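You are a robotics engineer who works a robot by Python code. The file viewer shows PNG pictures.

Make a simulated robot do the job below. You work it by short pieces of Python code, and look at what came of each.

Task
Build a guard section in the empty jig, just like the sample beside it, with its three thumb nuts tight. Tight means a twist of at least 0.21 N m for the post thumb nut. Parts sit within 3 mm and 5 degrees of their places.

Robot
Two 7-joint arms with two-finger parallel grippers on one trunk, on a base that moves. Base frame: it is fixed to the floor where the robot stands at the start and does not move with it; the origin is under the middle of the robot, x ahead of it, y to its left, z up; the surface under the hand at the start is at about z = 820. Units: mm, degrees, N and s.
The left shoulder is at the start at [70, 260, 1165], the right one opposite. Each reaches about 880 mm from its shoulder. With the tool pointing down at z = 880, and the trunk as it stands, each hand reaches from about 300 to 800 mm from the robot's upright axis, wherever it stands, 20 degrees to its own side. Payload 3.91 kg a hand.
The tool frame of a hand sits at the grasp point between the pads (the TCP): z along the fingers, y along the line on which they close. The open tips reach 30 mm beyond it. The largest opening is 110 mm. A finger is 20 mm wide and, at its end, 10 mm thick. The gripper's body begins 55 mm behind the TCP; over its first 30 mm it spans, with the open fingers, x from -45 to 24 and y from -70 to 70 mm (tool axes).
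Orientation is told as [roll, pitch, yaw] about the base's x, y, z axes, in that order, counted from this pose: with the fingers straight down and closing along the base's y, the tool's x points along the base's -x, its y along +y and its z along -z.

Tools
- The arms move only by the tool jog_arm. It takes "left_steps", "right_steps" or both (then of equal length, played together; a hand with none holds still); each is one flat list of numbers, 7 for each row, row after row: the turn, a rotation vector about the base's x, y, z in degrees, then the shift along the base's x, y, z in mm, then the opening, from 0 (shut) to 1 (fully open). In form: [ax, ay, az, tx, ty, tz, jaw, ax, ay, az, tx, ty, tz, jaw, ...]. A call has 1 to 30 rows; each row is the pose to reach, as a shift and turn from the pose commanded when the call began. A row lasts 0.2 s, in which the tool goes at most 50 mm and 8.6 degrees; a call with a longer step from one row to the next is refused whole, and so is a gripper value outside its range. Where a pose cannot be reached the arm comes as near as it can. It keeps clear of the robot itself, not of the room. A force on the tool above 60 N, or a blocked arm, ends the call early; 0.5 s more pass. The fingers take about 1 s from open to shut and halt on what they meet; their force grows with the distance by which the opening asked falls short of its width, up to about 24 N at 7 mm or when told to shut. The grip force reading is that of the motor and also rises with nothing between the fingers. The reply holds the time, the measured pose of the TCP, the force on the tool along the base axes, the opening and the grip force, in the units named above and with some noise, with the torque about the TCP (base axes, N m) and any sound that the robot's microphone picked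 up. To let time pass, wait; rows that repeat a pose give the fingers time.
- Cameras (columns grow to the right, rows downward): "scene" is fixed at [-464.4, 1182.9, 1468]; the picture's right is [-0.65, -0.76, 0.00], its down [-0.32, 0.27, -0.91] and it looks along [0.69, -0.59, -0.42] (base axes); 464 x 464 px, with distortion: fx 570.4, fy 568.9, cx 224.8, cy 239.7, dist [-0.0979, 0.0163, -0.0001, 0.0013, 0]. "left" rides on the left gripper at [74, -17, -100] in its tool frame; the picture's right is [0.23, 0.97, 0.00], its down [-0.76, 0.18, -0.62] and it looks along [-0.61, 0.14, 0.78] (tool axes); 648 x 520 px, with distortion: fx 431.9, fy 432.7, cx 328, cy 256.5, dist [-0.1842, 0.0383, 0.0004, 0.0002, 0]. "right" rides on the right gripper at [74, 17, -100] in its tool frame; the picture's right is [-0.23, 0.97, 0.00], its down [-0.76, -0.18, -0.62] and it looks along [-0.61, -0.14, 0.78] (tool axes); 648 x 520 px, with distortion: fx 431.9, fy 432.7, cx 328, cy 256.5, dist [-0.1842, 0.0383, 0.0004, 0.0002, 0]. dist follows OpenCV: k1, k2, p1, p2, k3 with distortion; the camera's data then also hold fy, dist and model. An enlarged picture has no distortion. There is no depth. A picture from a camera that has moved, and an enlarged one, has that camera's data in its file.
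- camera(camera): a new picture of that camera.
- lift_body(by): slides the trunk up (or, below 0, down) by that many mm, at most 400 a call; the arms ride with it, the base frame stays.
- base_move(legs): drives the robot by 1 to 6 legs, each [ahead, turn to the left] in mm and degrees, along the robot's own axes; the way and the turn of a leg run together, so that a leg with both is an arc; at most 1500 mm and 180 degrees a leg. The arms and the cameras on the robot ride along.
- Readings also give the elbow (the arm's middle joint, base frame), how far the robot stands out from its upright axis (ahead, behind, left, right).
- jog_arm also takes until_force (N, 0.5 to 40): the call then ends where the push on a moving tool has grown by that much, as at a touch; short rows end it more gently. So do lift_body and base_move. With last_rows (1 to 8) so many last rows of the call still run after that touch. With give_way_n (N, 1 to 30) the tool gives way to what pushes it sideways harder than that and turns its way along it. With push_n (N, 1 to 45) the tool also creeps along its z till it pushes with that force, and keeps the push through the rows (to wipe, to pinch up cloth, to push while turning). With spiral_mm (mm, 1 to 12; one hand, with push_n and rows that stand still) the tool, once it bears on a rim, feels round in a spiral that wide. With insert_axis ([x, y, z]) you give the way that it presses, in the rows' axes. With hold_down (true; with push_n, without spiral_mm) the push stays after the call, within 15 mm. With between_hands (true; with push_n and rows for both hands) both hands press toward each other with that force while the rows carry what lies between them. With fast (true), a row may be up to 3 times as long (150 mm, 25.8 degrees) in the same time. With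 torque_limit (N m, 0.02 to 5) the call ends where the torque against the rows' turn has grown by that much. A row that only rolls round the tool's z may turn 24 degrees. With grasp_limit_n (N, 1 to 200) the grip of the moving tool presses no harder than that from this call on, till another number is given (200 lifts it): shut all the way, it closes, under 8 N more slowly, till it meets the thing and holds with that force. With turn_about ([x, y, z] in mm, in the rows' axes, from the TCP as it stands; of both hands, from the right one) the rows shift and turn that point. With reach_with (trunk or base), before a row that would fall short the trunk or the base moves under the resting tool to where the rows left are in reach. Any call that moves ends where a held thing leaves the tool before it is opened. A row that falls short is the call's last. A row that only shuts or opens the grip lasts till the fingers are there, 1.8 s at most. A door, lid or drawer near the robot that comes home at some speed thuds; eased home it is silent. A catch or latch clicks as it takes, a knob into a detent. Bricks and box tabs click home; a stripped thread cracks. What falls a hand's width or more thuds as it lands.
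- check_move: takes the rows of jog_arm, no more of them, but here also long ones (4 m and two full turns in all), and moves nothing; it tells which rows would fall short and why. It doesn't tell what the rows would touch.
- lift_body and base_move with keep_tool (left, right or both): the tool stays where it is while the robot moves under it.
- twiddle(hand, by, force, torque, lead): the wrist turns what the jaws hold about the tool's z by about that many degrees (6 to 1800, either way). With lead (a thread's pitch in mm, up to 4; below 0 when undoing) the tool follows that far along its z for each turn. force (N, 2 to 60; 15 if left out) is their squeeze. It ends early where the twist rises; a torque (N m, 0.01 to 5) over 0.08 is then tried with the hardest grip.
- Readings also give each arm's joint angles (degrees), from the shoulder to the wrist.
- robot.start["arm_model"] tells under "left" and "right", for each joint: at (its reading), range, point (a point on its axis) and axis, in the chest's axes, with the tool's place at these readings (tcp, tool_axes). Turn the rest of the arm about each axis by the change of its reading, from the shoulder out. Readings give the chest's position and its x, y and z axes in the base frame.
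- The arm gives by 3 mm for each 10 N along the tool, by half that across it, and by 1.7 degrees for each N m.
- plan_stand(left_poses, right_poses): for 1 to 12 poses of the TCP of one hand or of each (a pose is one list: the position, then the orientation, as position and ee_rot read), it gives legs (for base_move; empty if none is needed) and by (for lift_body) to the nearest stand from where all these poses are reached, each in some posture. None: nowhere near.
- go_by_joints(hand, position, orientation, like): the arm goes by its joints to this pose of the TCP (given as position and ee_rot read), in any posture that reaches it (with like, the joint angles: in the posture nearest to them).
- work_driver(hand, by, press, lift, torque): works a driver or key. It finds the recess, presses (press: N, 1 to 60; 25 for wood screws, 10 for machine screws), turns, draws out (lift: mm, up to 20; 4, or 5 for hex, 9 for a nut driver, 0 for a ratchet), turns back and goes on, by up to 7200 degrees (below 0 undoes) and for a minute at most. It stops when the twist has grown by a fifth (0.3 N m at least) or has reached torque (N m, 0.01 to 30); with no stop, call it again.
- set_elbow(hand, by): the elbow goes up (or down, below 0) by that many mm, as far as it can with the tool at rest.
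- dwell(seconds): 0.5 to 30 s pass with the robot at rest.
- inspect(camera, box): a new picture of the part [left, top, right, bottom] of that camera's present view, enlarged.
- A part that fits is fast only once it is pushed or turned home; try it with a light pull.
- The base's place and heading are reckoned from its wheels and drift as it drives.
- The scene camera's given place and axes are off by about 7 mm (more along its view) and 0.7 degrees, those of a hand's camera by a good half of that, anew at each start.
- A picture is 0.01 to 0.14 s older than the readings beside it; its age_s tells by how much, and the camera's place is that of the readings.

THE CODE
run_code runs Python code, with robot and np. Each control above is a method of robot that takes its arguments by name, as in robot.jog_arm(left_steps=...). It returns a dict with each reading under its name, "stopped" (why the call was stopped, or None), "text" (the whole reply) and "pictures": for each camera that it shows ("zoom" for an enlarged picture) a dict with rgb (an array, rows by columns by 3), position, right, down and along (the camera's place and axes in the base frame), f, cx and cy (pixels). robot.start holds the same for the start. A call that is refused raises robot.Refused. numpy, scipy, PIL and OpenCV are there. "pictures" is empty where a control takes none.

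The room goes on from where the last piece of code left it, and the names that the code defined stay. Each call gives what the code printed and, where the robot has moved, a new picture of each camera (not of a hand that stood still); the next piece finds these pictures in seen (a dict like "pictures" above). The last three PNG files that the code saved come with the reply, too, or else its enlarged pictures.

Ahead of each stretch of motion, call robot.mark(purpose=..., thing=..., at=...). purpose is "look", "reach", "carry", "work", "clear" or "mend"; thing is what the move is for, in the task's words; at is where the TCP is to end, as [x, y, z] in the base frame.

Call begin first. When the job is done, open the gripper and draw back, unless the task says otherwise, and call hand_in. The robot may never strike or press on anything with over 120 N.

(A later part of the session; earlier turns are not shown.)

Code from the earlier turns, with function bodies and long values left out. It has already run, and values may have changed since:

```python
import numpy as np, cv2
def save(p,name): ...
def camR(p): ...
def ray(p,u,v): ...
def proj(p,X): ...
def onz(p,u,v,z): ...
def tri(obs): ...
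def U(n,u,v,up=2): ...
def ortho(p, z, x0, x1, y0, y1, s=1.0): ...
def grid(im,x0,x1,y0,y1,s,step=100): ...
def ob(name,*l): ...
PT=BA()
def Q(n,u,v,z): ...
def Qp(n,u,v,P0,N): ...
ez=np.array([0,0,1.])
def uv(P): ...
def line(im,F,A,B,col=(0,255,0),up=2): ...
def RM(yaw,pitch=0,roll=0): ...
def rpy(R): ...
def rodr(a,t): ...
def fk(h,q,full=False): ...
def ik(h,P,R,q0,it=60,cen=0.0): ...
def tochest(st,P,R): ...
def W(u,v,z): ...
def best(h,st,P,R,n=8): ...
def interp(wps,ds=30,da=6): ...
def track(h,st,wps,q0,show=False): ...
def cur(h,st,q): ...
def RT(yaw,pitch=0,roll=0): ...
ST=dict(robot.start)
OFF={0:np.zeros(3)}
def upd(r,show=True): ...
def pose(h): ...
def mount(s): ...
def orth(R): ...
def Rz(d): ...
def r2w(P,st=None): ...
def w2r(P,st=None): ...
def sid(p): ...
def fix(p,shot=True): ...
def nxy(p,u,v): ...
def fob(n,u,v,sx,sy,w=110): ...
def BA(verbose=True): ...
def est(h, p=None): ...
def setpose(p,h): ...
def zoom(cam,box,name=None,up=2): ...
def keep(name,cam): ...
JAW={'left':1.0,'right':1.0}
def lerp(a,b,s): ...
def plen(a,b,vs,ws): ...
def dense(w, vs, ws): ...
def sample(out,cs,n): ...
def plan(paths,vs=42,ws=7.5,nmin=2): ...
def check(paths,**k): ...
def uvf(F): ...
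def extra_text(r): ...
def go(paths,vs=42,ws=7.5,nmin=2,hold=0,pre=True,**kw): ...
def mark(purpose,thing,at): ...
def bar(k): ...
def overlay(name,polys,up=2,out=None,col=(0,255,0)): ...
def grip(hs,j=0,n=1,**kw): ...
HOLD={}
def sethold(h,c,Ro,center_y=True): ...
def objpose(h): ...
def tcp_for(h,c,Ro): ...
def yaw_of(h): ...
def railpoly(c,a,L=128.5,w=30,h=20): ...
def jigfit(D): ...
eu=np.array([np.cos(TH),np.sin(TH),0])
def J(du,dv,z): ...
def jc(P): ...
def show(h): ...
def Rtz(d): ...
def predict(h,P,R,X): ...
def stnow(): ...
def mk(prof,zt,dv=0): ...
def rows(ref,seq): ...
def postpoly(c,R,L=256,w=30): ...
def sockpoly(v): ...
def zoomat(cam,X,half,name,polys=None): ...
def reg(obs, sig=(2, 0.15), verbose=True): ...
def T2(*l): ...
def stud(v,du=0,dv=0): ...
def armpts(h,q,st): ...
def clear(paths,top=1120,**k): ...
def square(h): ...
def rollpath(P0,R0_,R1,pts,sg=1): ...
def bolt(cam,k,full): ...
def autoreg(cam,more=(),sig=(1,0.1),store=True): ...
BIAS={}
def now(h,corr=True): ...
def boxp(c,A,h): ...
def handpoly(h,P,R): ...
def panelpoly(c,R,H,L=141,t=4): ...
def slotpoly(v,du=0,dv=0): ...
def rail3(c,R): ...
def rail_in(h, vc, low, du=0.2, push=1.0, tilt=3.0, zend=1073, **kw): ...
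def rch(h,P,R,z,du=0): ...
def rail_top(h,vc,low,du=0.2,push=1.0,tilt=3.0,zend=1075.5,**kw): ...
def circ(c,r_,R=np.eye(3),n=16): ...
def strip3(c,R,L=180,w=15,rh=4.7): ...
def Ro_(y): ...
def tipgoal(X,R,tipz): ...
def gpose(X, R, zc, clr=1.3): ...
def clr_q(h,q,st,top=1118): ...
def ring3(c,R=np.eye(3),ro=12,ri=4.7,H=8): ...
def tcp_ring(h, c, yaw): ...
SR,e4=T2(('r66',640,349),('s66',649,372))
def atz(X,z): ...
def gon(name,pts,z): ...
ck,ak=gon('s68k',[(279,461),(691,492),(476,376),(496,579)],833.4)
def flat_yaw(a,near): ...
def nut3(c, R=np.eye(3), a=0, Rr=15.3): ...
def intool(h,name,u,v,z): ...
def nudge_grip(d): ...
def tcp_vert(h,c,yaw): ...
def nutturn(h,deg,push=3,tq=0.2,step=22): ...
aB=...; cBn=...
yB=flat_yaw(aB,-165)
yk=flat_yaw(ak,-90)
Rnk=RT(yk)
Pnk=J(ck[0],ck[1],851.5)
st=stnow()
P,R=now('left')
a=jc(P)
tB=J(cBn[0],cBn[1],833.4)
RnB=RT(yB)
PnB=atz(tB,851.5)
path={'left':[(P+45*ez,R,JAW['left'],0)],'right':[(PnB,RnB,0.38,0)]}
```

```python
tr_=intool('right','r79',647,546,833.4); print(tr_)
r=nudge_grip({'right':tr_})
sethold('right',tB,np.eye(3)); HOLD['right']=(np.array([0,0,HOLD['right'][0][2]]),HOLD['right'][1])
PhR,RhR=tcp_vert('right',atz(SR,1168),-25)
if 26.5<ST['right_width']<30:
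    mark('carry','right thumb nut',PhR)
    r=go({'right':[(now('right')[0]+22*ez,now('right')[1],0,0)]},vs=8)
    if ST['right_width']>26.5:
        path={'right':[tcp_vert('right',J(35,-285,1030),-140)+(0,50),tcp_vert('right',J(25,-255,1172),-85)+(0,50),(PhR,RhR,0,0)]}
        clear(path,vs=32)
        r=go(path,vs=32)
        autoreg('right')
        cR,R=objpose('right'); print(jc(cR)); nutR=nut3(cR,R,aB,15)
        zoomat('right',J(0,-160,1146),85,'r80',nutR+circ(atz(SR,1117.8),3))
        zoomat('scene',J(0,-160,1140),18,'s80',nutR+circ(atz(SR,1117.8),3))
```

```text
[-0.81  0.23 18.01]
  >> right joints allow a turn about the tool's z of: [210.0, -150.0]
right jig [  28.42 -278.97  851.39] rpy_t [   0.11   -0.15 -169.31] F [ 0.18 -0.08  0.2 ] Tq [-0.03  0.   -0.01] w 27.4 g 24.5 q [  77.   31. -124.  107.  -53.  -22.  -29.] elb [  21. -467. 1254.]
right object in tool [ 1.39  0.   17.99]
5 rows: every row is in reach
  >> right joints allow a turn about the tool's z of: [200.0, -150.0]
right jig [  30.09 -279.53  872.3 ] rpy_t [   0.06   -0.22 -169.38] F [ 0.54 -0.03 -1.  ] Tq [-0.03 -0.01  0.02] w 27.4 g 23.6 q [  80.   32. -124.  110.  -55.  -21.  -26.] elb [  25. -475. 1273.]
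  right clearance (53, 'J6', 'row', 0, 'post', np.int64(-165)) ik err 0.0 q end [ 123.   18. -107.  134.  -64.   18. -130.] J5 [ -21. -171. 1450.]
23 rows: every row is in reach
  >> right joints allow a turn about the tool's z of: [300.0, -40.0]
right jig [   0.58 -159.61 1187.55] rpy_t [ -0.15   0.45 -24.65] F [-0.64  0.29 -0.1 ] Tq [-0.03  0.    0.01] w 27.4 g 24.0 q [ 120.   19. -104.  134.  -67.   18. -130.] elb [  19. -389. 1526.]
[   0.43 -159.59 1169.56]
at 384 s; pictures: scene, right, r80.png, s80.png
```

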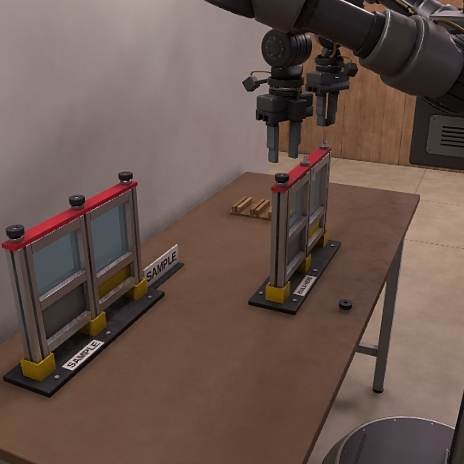

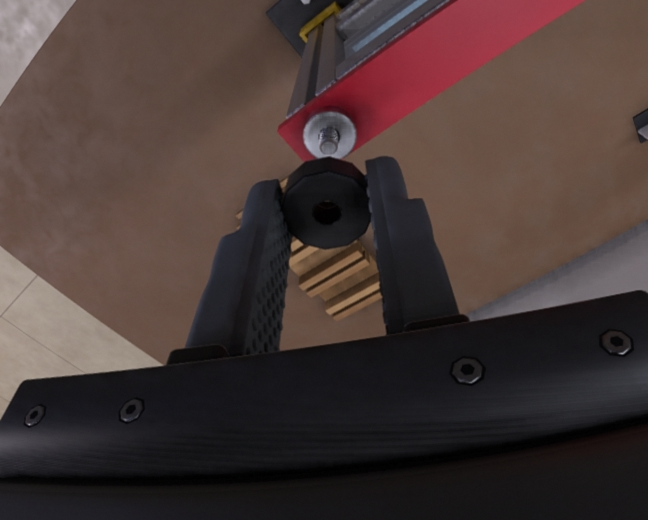

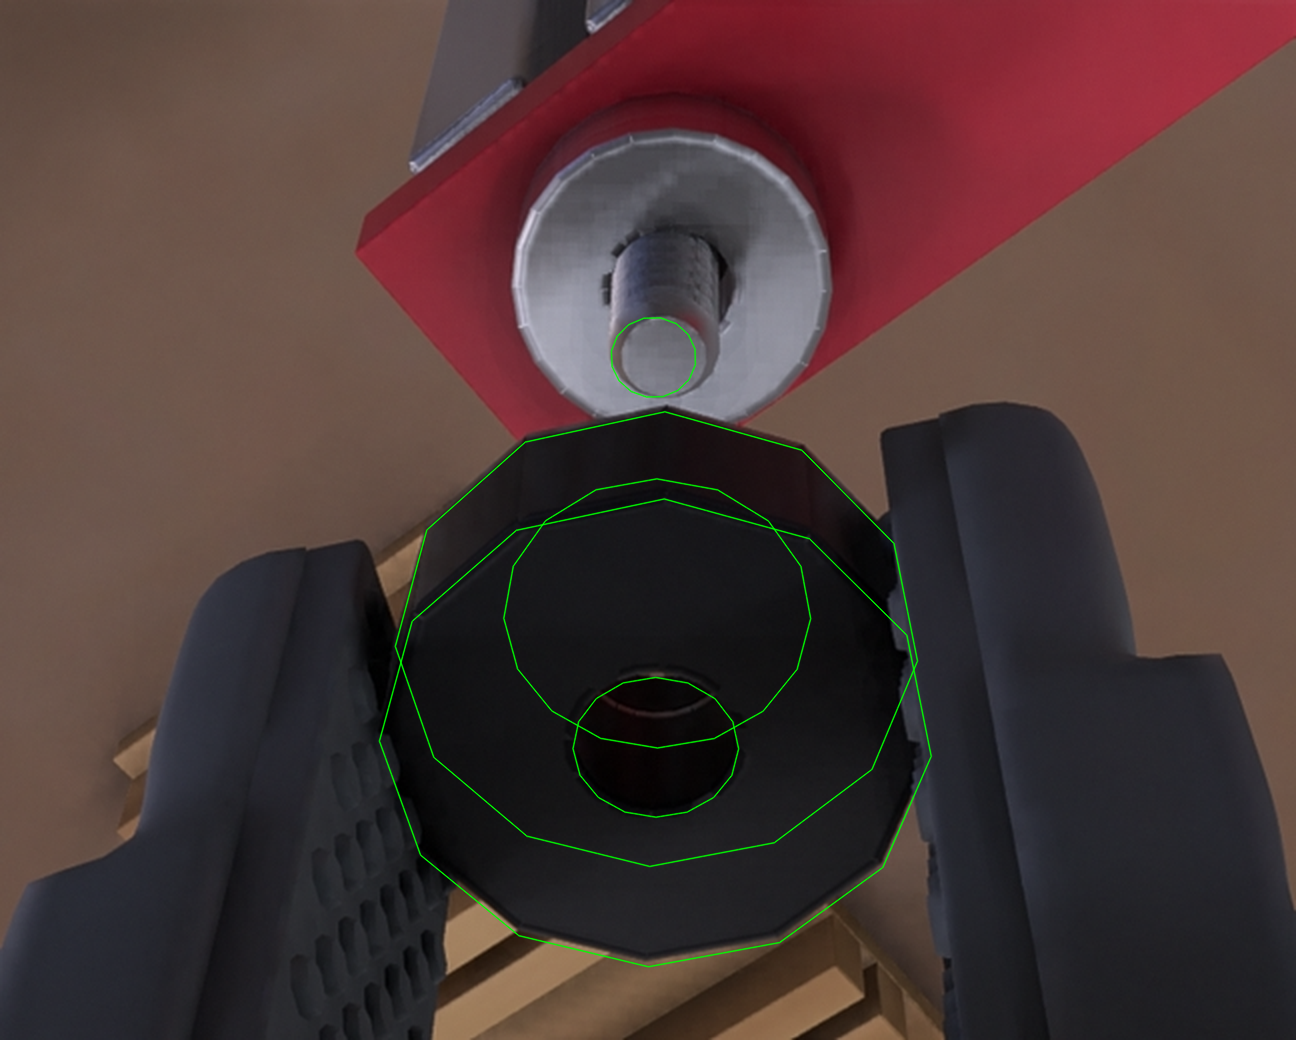

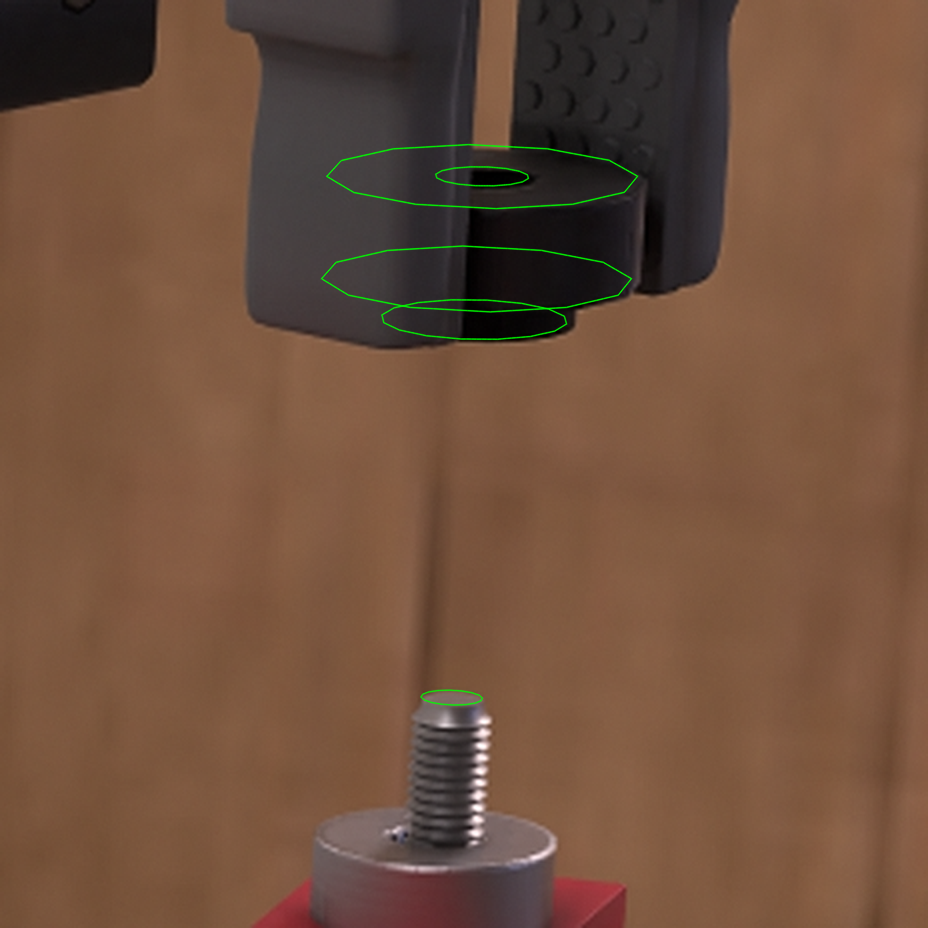

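```python
XR,e1=T2(('r80',656,742),('s80',489,179)); SR2,e2=T2(('r80',664,356),('s80',452,698)); print(jc(XR),e1,jc(SR2),e2)
print(jc(Q('r80',656,742,1169.3)),jc(Q('r80',664,356,1117.8)))
sethold('right',XR,objpose('right')[1],False)
path={'right':[tcp_vert('right',atz(SR2,1143),-25)+(0,3),tcp_vert('right',atz(SR2,1119.5),-25)+(0,0)]}
mark('work','right thumb nut',path['right'][-1][0])
r=go(path,vs=2.4,ws=1.5,until_force=3); print(r['stopped'])
cR,R=objpose('right'); print(jc(cR)); nutR=nut3(cR,R,aB,15)
zoomat('right',cR,70,'r81',nutR+circ(atz(SR2,1117.8),3))
zoomat('scene',J(0,-160,1120),18,'s81',nutR+circ(atz(SR2,1117.8),3))
```

```text
[  -0.13 -159.36 1169.47] [0.28, 0.28] [   0.23 -159.76 1117.96] [0.3, 0.3]
[   0.27 -159.43 1169.3 ] [   0.59 -159.77 1117.8 ]
right object in tool [ 0.6  -0.02 18.09]
24 rows: every row is in reach
STOPPED: stopped in row 24 (right hand): the force on the tool changed by as much as was asked; the commanded pose now lies on the row's line, as far along as the tool got
  >> right joints allow a turn about the tool's z of: [300.0, -40.0]
  >> stopped in row 24 (right hand): the force on the tool changed by as much as was asked; the commanded pose now lies on the row's line, as far along as the tool got
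right jig [   0.75 -160.96 1140.81] rpy_t [ -0.01  -0.09 -25.22] F [-0.76  0.02  0.6 ] Tq [0.02 0.02 0.  ] w 27.4 g 23.8 q [ 114.   17. -107.  134.  -67.   10. -129.] elb [  38. -376. 1491.]
stopped in row 24 (right hand): the force on the tool changed by as much as was asked; the commanded pose now lies on the row's line, as far along as the tool got
[   0.23 -160.74 1122.72]
at 389 s; pictures: scene, right, r81.png, s81.png
```

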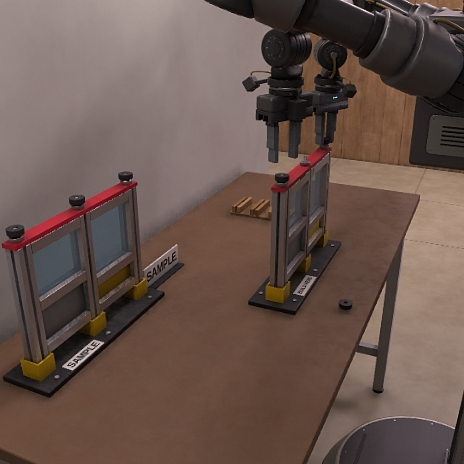

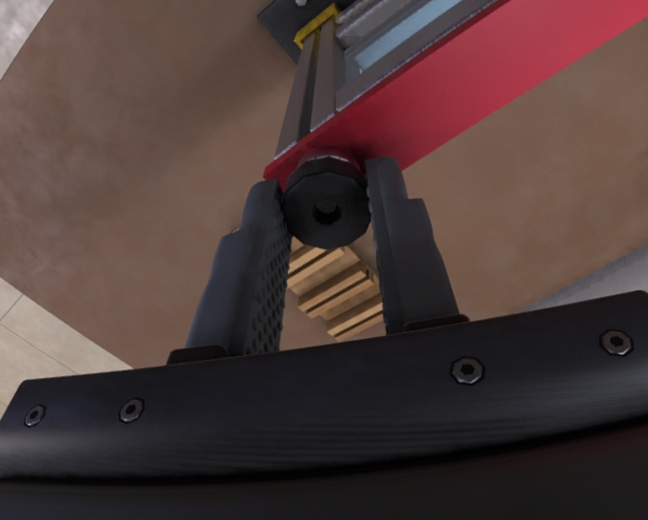

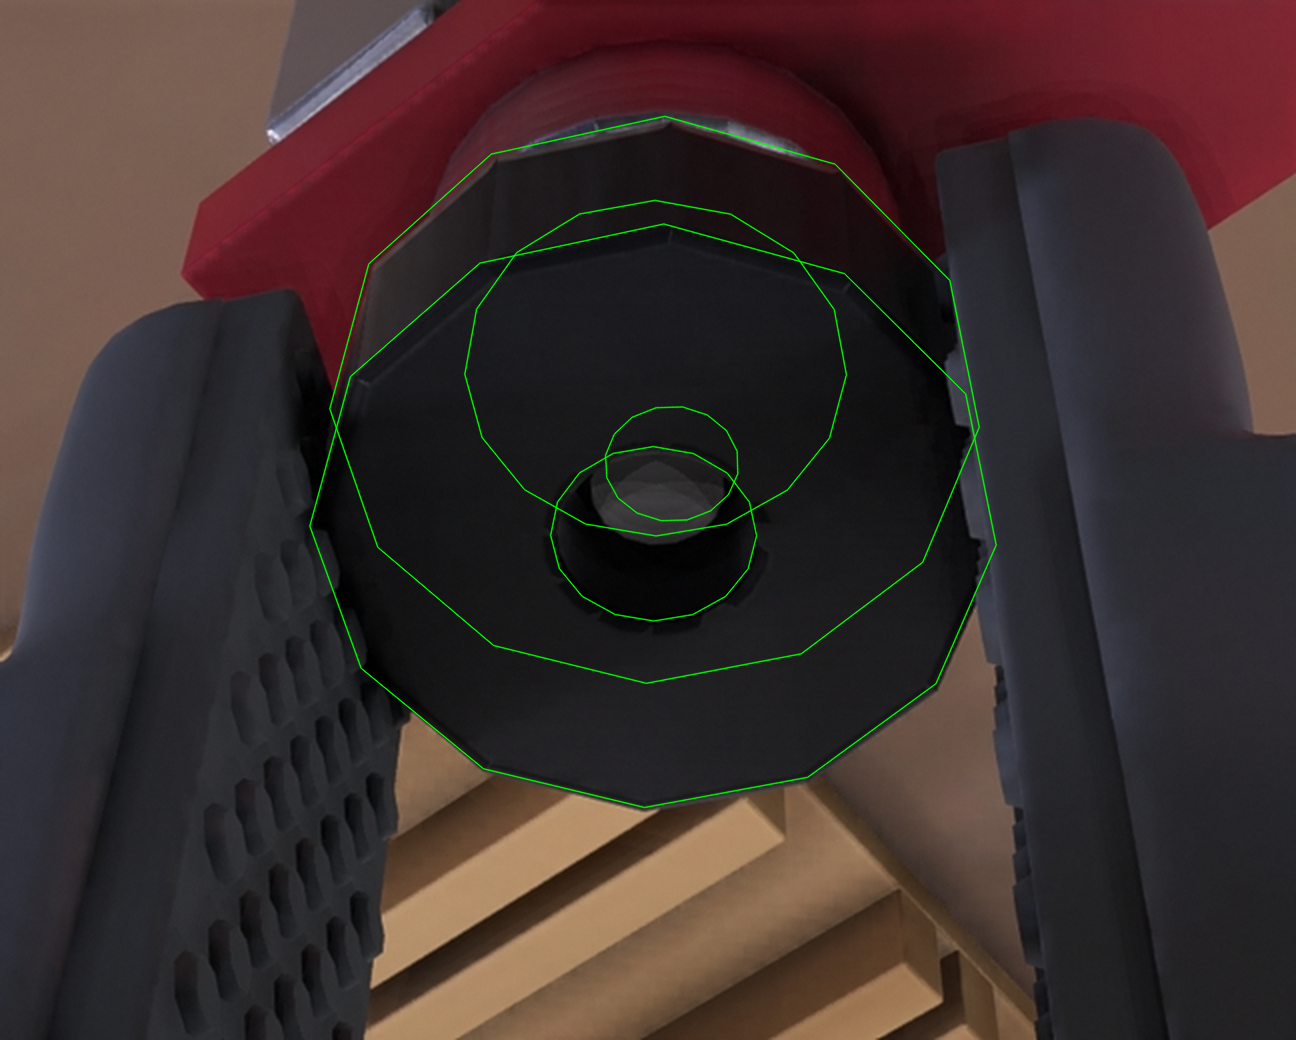

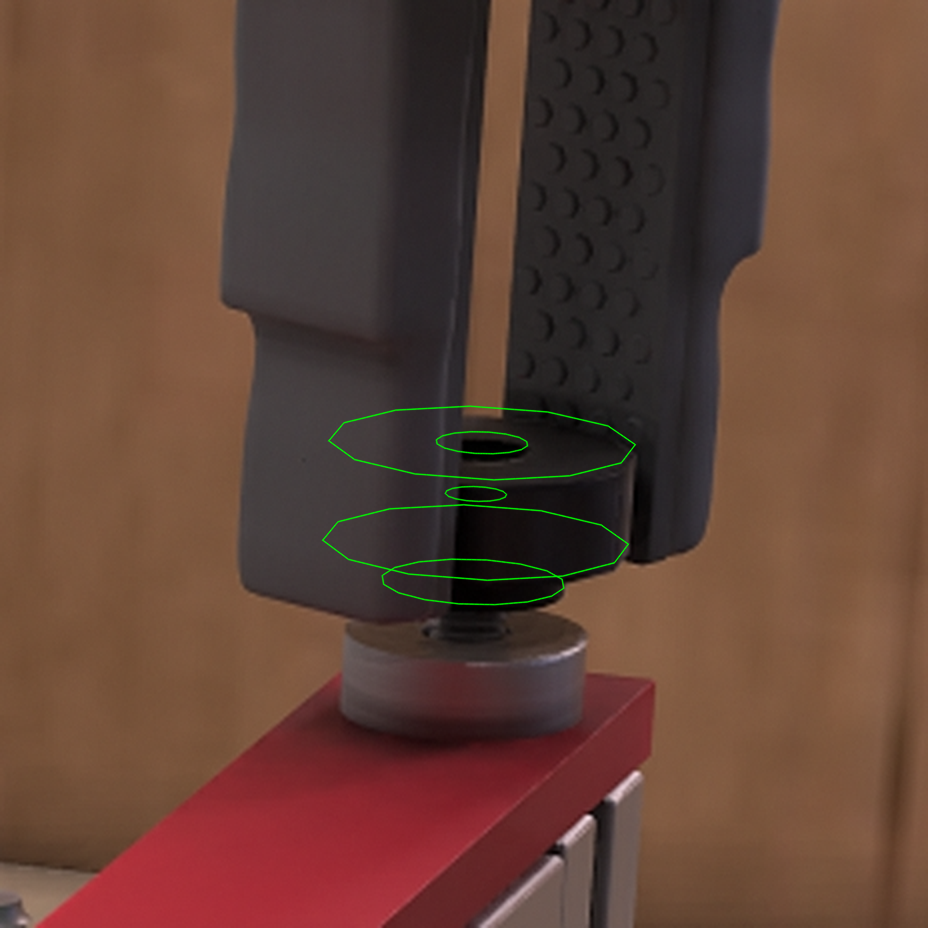

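```python
z0=jc(now('right',False)[0])[2]
r=nutturn('right',275)
print('sank',z0-jc(now('right',False)[0])[2])
zoomat('scene',J(0,-160,1120),18,'s82',circ(J(0,-160,1122.2),4.5)+circ(J(0,-160,1108.2),9))
if not r['stopped']:
    mark('work','right thumb nut',now('right')[0]-3*ez)
    r=upd(robot.twiddle(hand='right',by=1500,force=15,torque=0.3,lead=1.25)); print([l for l in r['text'].split('\n') if not l.startswith(('left','right','chest','trunk','robot','stands'))]); show('right'); JAW['right']=ST['right_width']/110
    zoomat('scene',J(0,-160,1115),18,'s83',circ(J(0,-160,1118),4.5)+circ(J(0,-160,1104),9))
    zoomat('right',J(0,-160,1118),70,'r83',[])
```

```text
>> right joints allow a turn about the tool's z of: [20.0, -310.0]
right jig [  -0.12 -160.22 1139.68] rpy_t [-0.09 -0.29 60.05] F [ 0.71  0.11 -0.2 ] Tq [0.03 0.04 0.03] w 27.4 g 24.4 q [ 110.   18. -102.  134.  -72.   10.  146.] elb [  45. -383. 1470.]
None
sank 1.1265209373941616
STOPPED: the twist at the wrist rose to the torque asked for
['clock: 465.4', 'fingers rolled: 1060.0', 'strokes: 8', 'stopped: the twist at the wrist rose to the torque asked for']
right jig [   0.77 -159.92 1134.65] rpy_t [ -0.16   0.23 137.15] F [ 0.45 -0.21  0.2 ] Tq [-0.    0.01  0.01] w 43.6 g 0.0 q [101.  19. -91. 134. -85.   9.  69.] elb [  60. -390. 1416.]
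at 465 s; pictures: scene, right, s82.png, s83.png, r83.png
```

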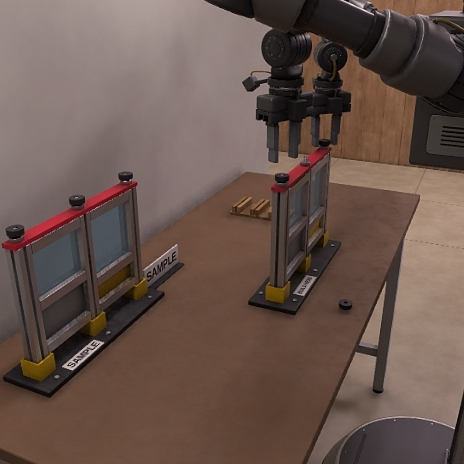

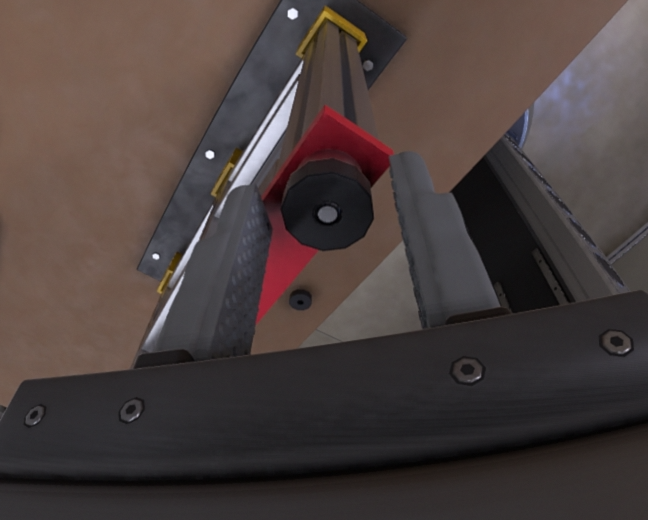

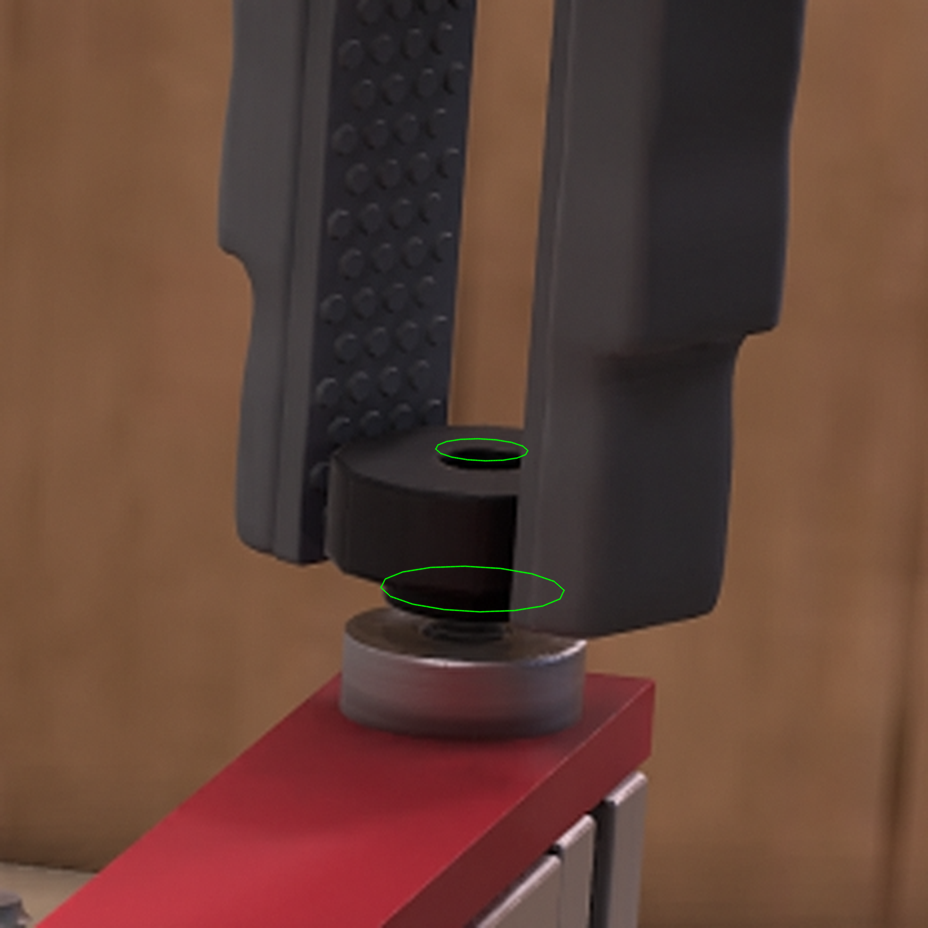

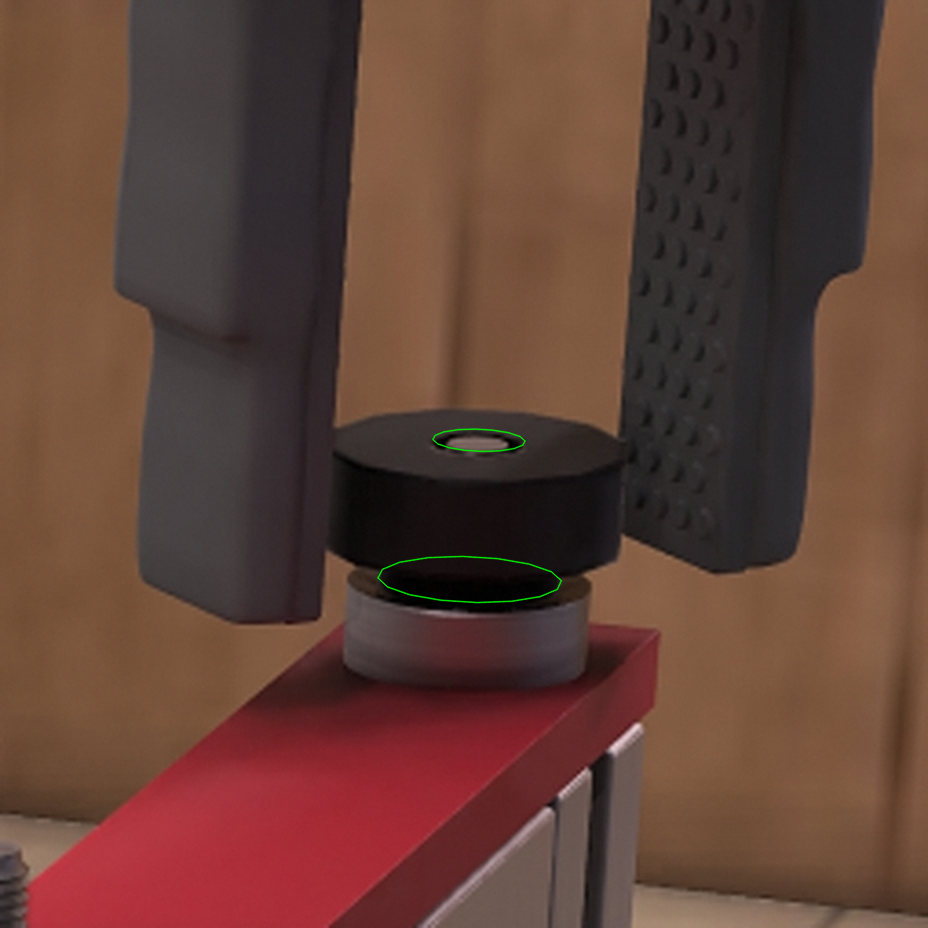

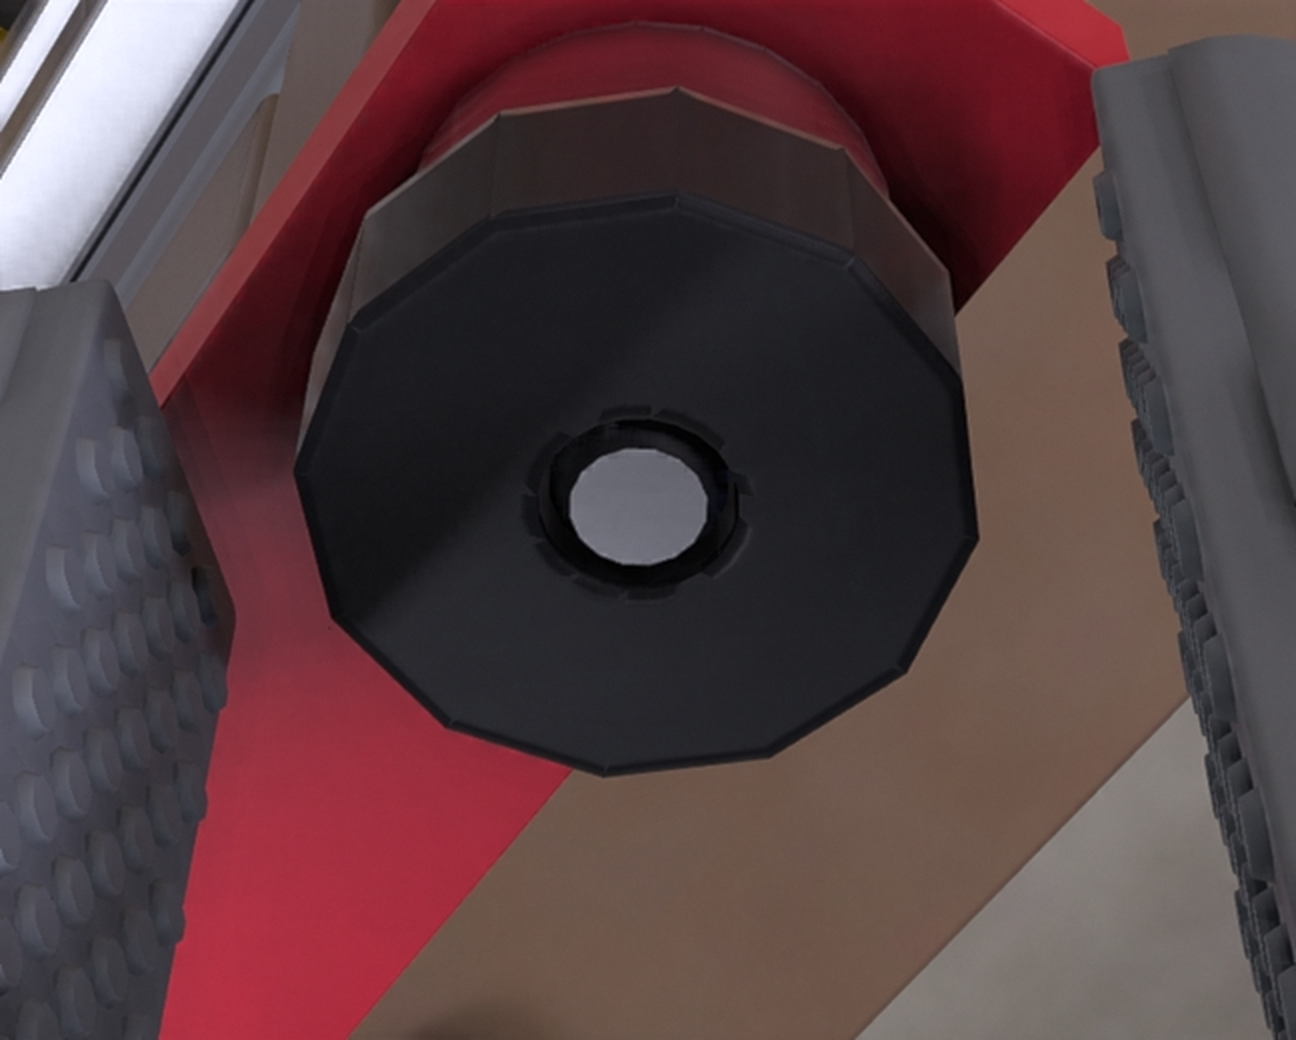

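```python
keep('lb','left'); 
base=np.array([57.4,23.3,0]); print(jc(base))
circle=lambda c,r_,z=0:circ(np.array([c[0],c[1],z]),r_,n=36)
overlay('lb',circle(base,284)+circle(base-150*eu,284))
for u,v in ((700,655),(1280,530)): print(jc(Q('lb',u,v,30)).round())
zoom('left',[300,150,648,430],'lbz')
keep('sb','scene'); overlay('sb',circle(base,284)+circle(base-150*eu,284))
```

```text
[-374.73  -39.35    0.  ]
[-1278.   412.    30.]
[-1272.  -850.    30.]
at 465 s; pictures: lb.png, lbz.png, sb.png
```

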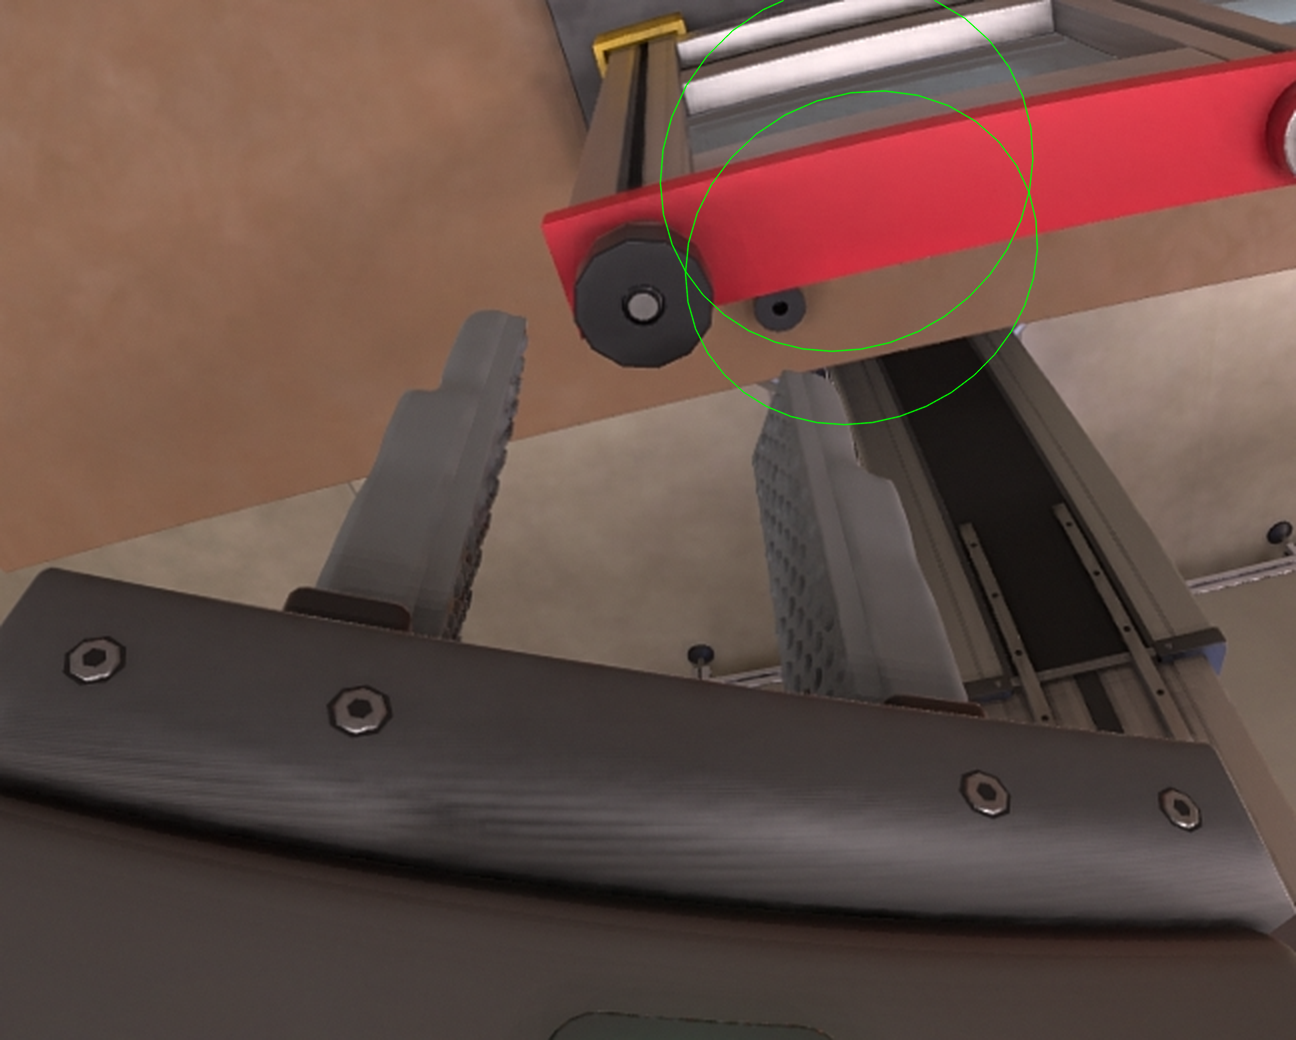

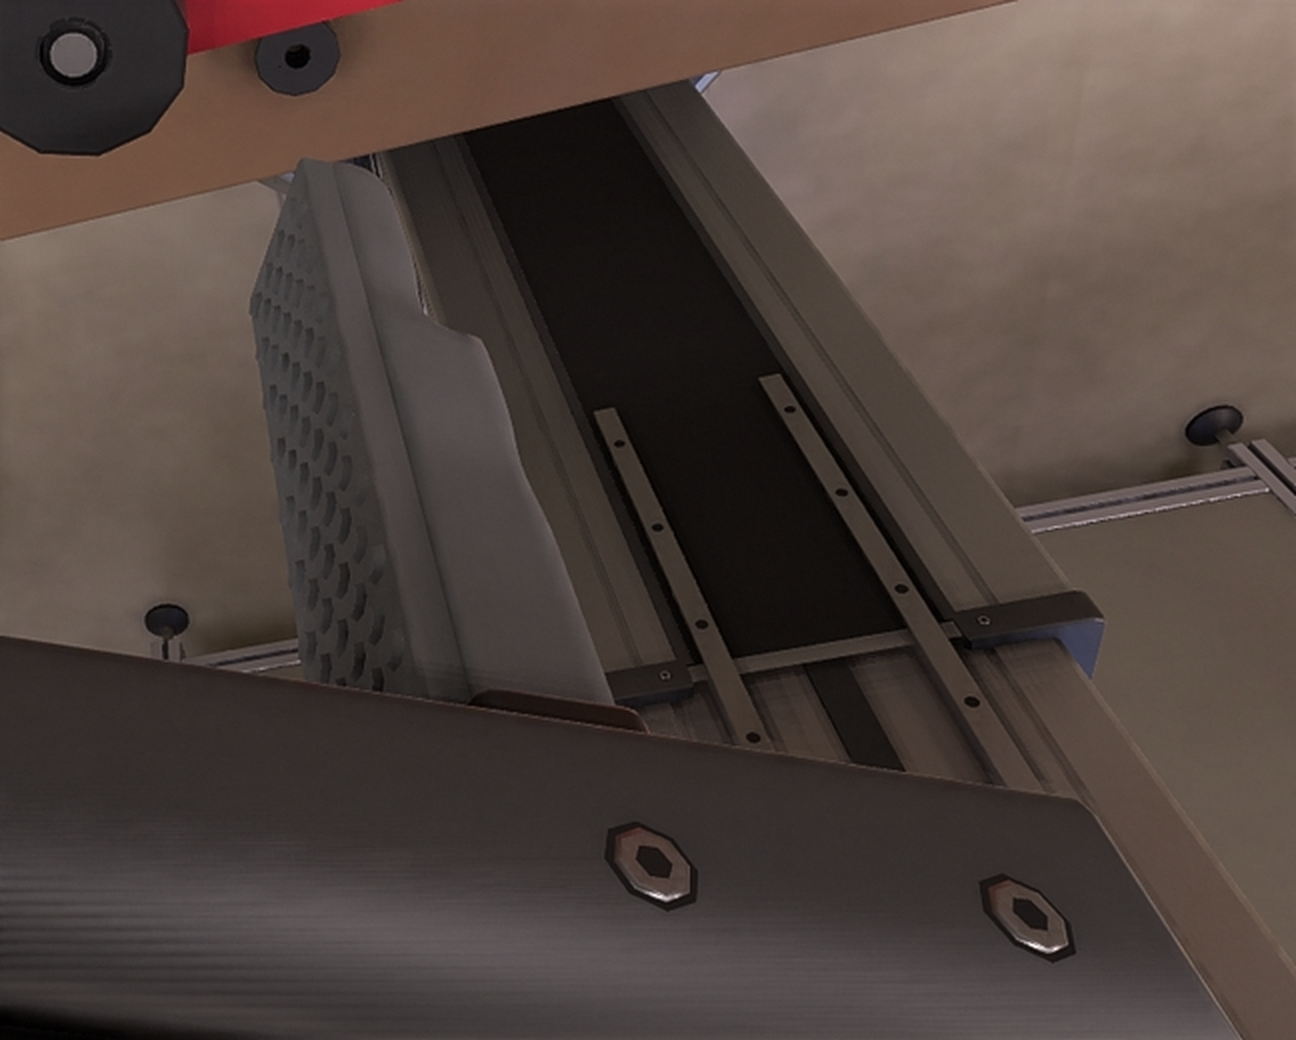

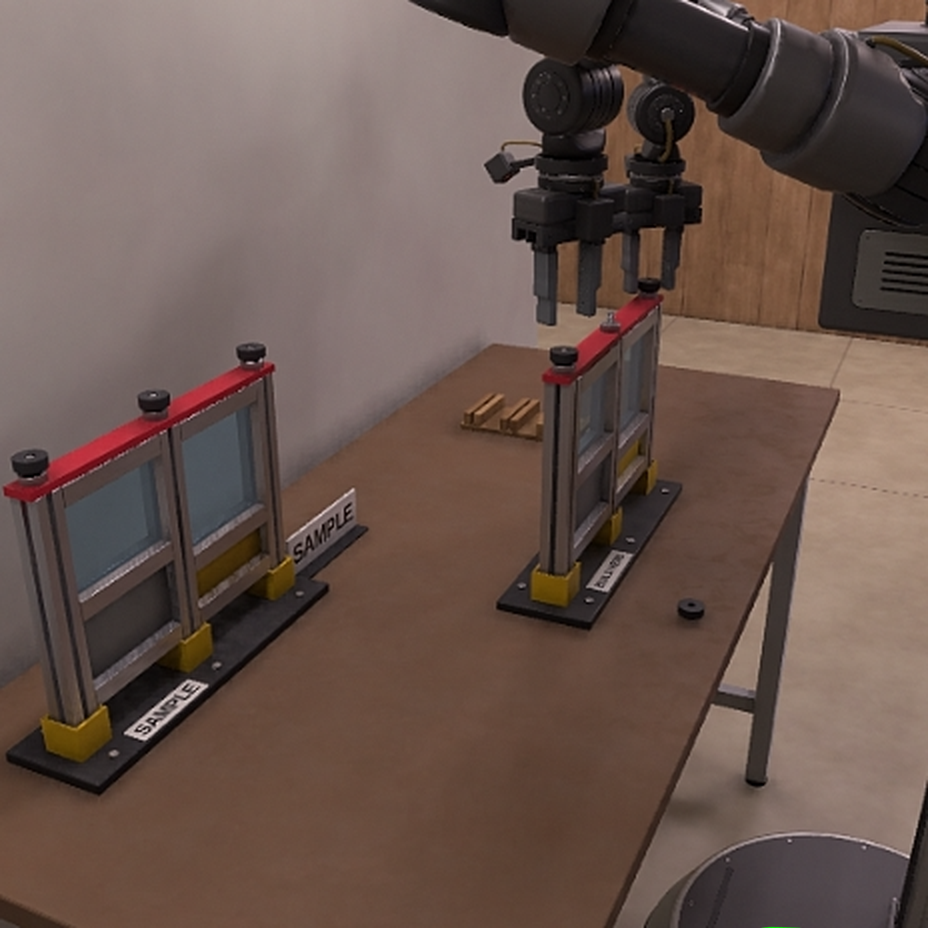

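```python
P,R=now('right'); a=jc(P)
mark('clear','right thumb nut',J(0,-280,1190))
r=go({'right':[(P+45*ez,R,0.4,18),(J(0,-280,1190),R,0.4,0)]},vs=30)
mark('reach','middle thumb nut',now('left')[0]-150*eu)
r=upd(robot.base_move(legs=[[-150,0]])); extra_text(r)
print(ST['robot x, y, heading'],ST['chest position'])
OFF[4]=OFF[2].copy(); STANCE=4; BIAS.clear()
show('left'); show('right')
keep('l84','left'); overlay('l84',[PT[k] for k in('bRn','bRf','bMn','bMf','bLn','bLf')]+nut3(J(ck[0],ck[1],833.4),a=ak,Rr=15))
```

```text
8 rows: every row is in reach
  >> right joints allow a turn about the tool's z of: [120.0, -220.0]
right jig [  -1.96 -278.72 1188.93] rpy_t [ -0.17   0.25 137.15] F [0.27 1.31 1.2 ] Tq [-0.   -0.01  0.  ] w 43.6 g 0.0 q [ 126.   38. -113.  141.  -68.   18.   54.] elb [ -40. -505. 1525.]
[-80.2, -36.6, 24.7] [-78.6, -36.6, 1345.9]
left jig [-151.    157.12 1180.77] rpy_t [  0.21   0.05 151.82] F [ 0.1  -0.27 -1.1 ] Tq [-0.01 -0.    0.  ] w 43.3 g 0.0 q [ 116.   31. -100.  139.  -75.   17.  -10.] elb [-151.  393. 1490.]
right jig [-152.34 -282.74 1188.22] rpy_t [ -0.04   0.17 136.91] F [-0.81  0.15  0.5 ] Tq [-0.01  0.03 -0.02] w 43.6 g 0.0 q [ 126.   38. -113.  141.  -68.   18.   54.] elb [-194. -509. 1524.]
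at 470 s; pictures: scene, right, left, l84.png
```

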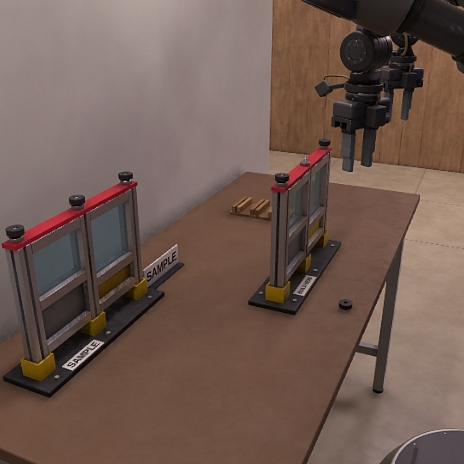

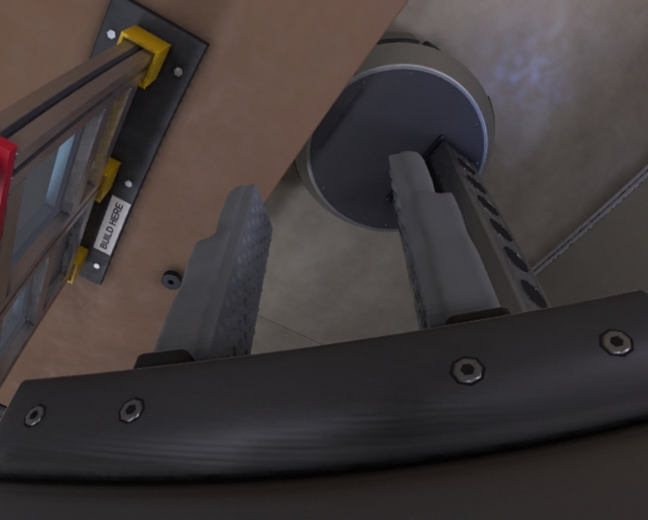

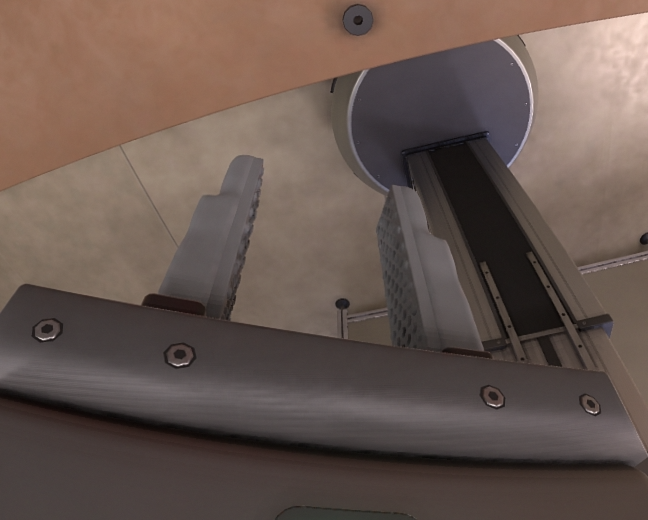

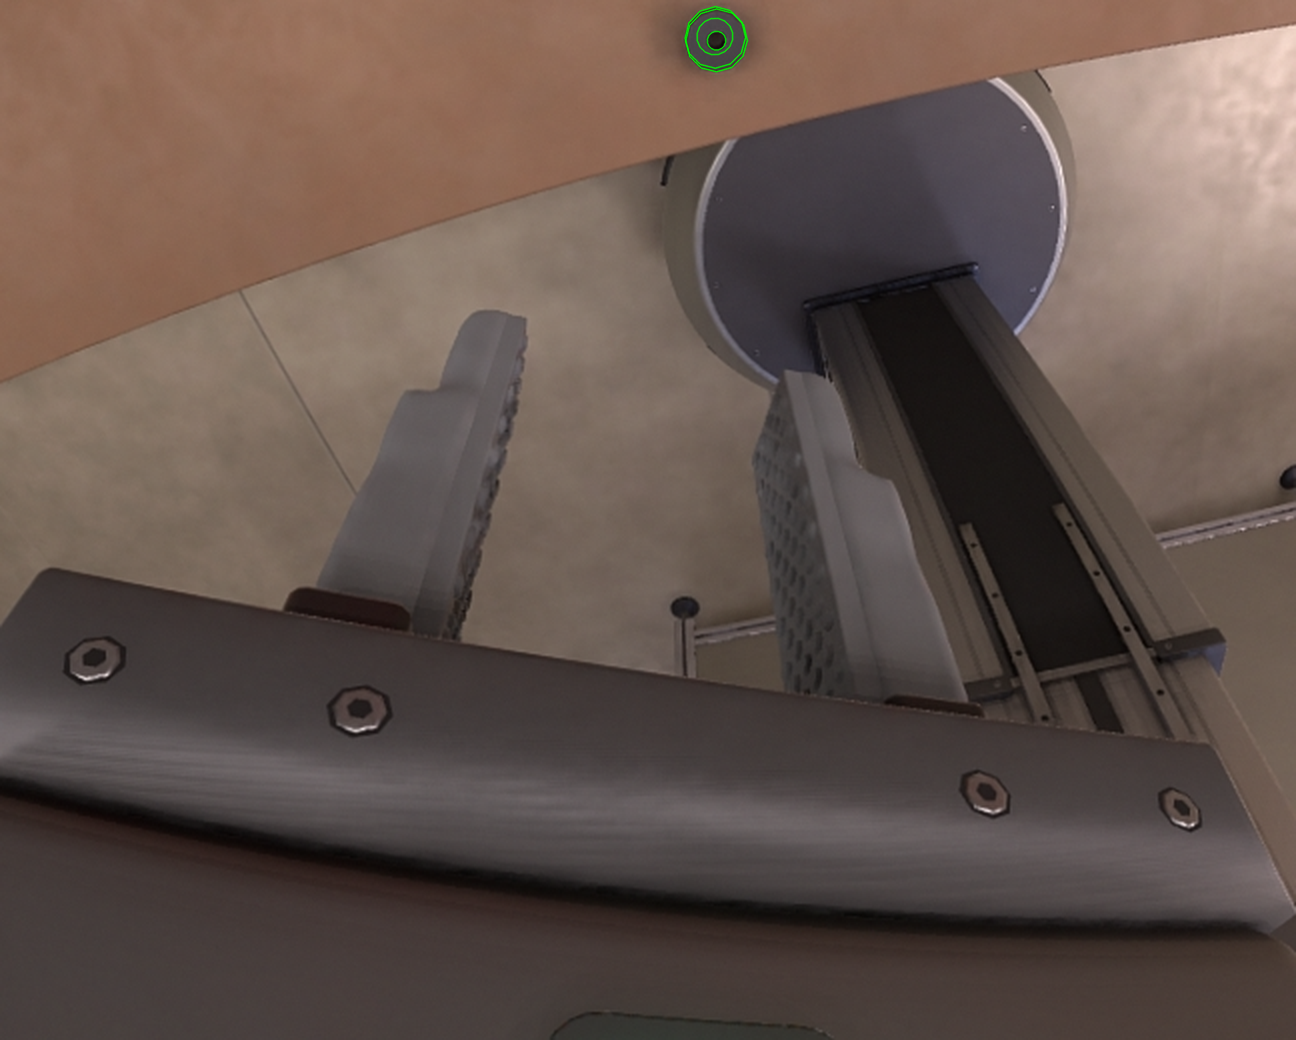

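```python
yk=flat_yaw(ak,-60); Rnk=RT(yk); Pnk=J(ck[0],ck[1],851.5); tk=J(ck[0],ck[1],833.4)
path={'left':[(J(-152,138,1050),RT(-125),0.44,60),(Pnk+50*ez,Rnk,0.46,0)]}
clear({'left':path['left']+[(Pnk,Rnk,0.4,0)]},vs=30)
mark('reach','middle thumb nut',Pnk)
r=go(path,vs=30)
print(clr_q('left',np.array(ST['left_joint angles']),stnow()))
zoomat('left',tk,60,'l85',nut3(tk,a=ak,Rr=15))
```

```text
left clearance (45, 'J5', 'row', 23, 'post', np.int64(105)) ik err 0.0 q end [  72.   21. -117.  108.  -62.  -26.  116.] J5 [-112.  127. 1111.]
23 rows: every row is in reach
  >> left joints allow a turn about the tool's z of: [300.0, -50.0]
left jig [-146.27  124.34  901.99] rpy_t [  0.07  -0.03 -59.2 ] F [ 0.46 -0.43 -0.5 ] Tq [-0.02 -0.02  0.04] w 50.6 g 0.1 q [  81.   20. -120.  116.  -63.  -22.  123.] elb [ -97.  326. 1271.]
(58, 'J5')
at 475 s; pictures: scene, left, l85.png
```

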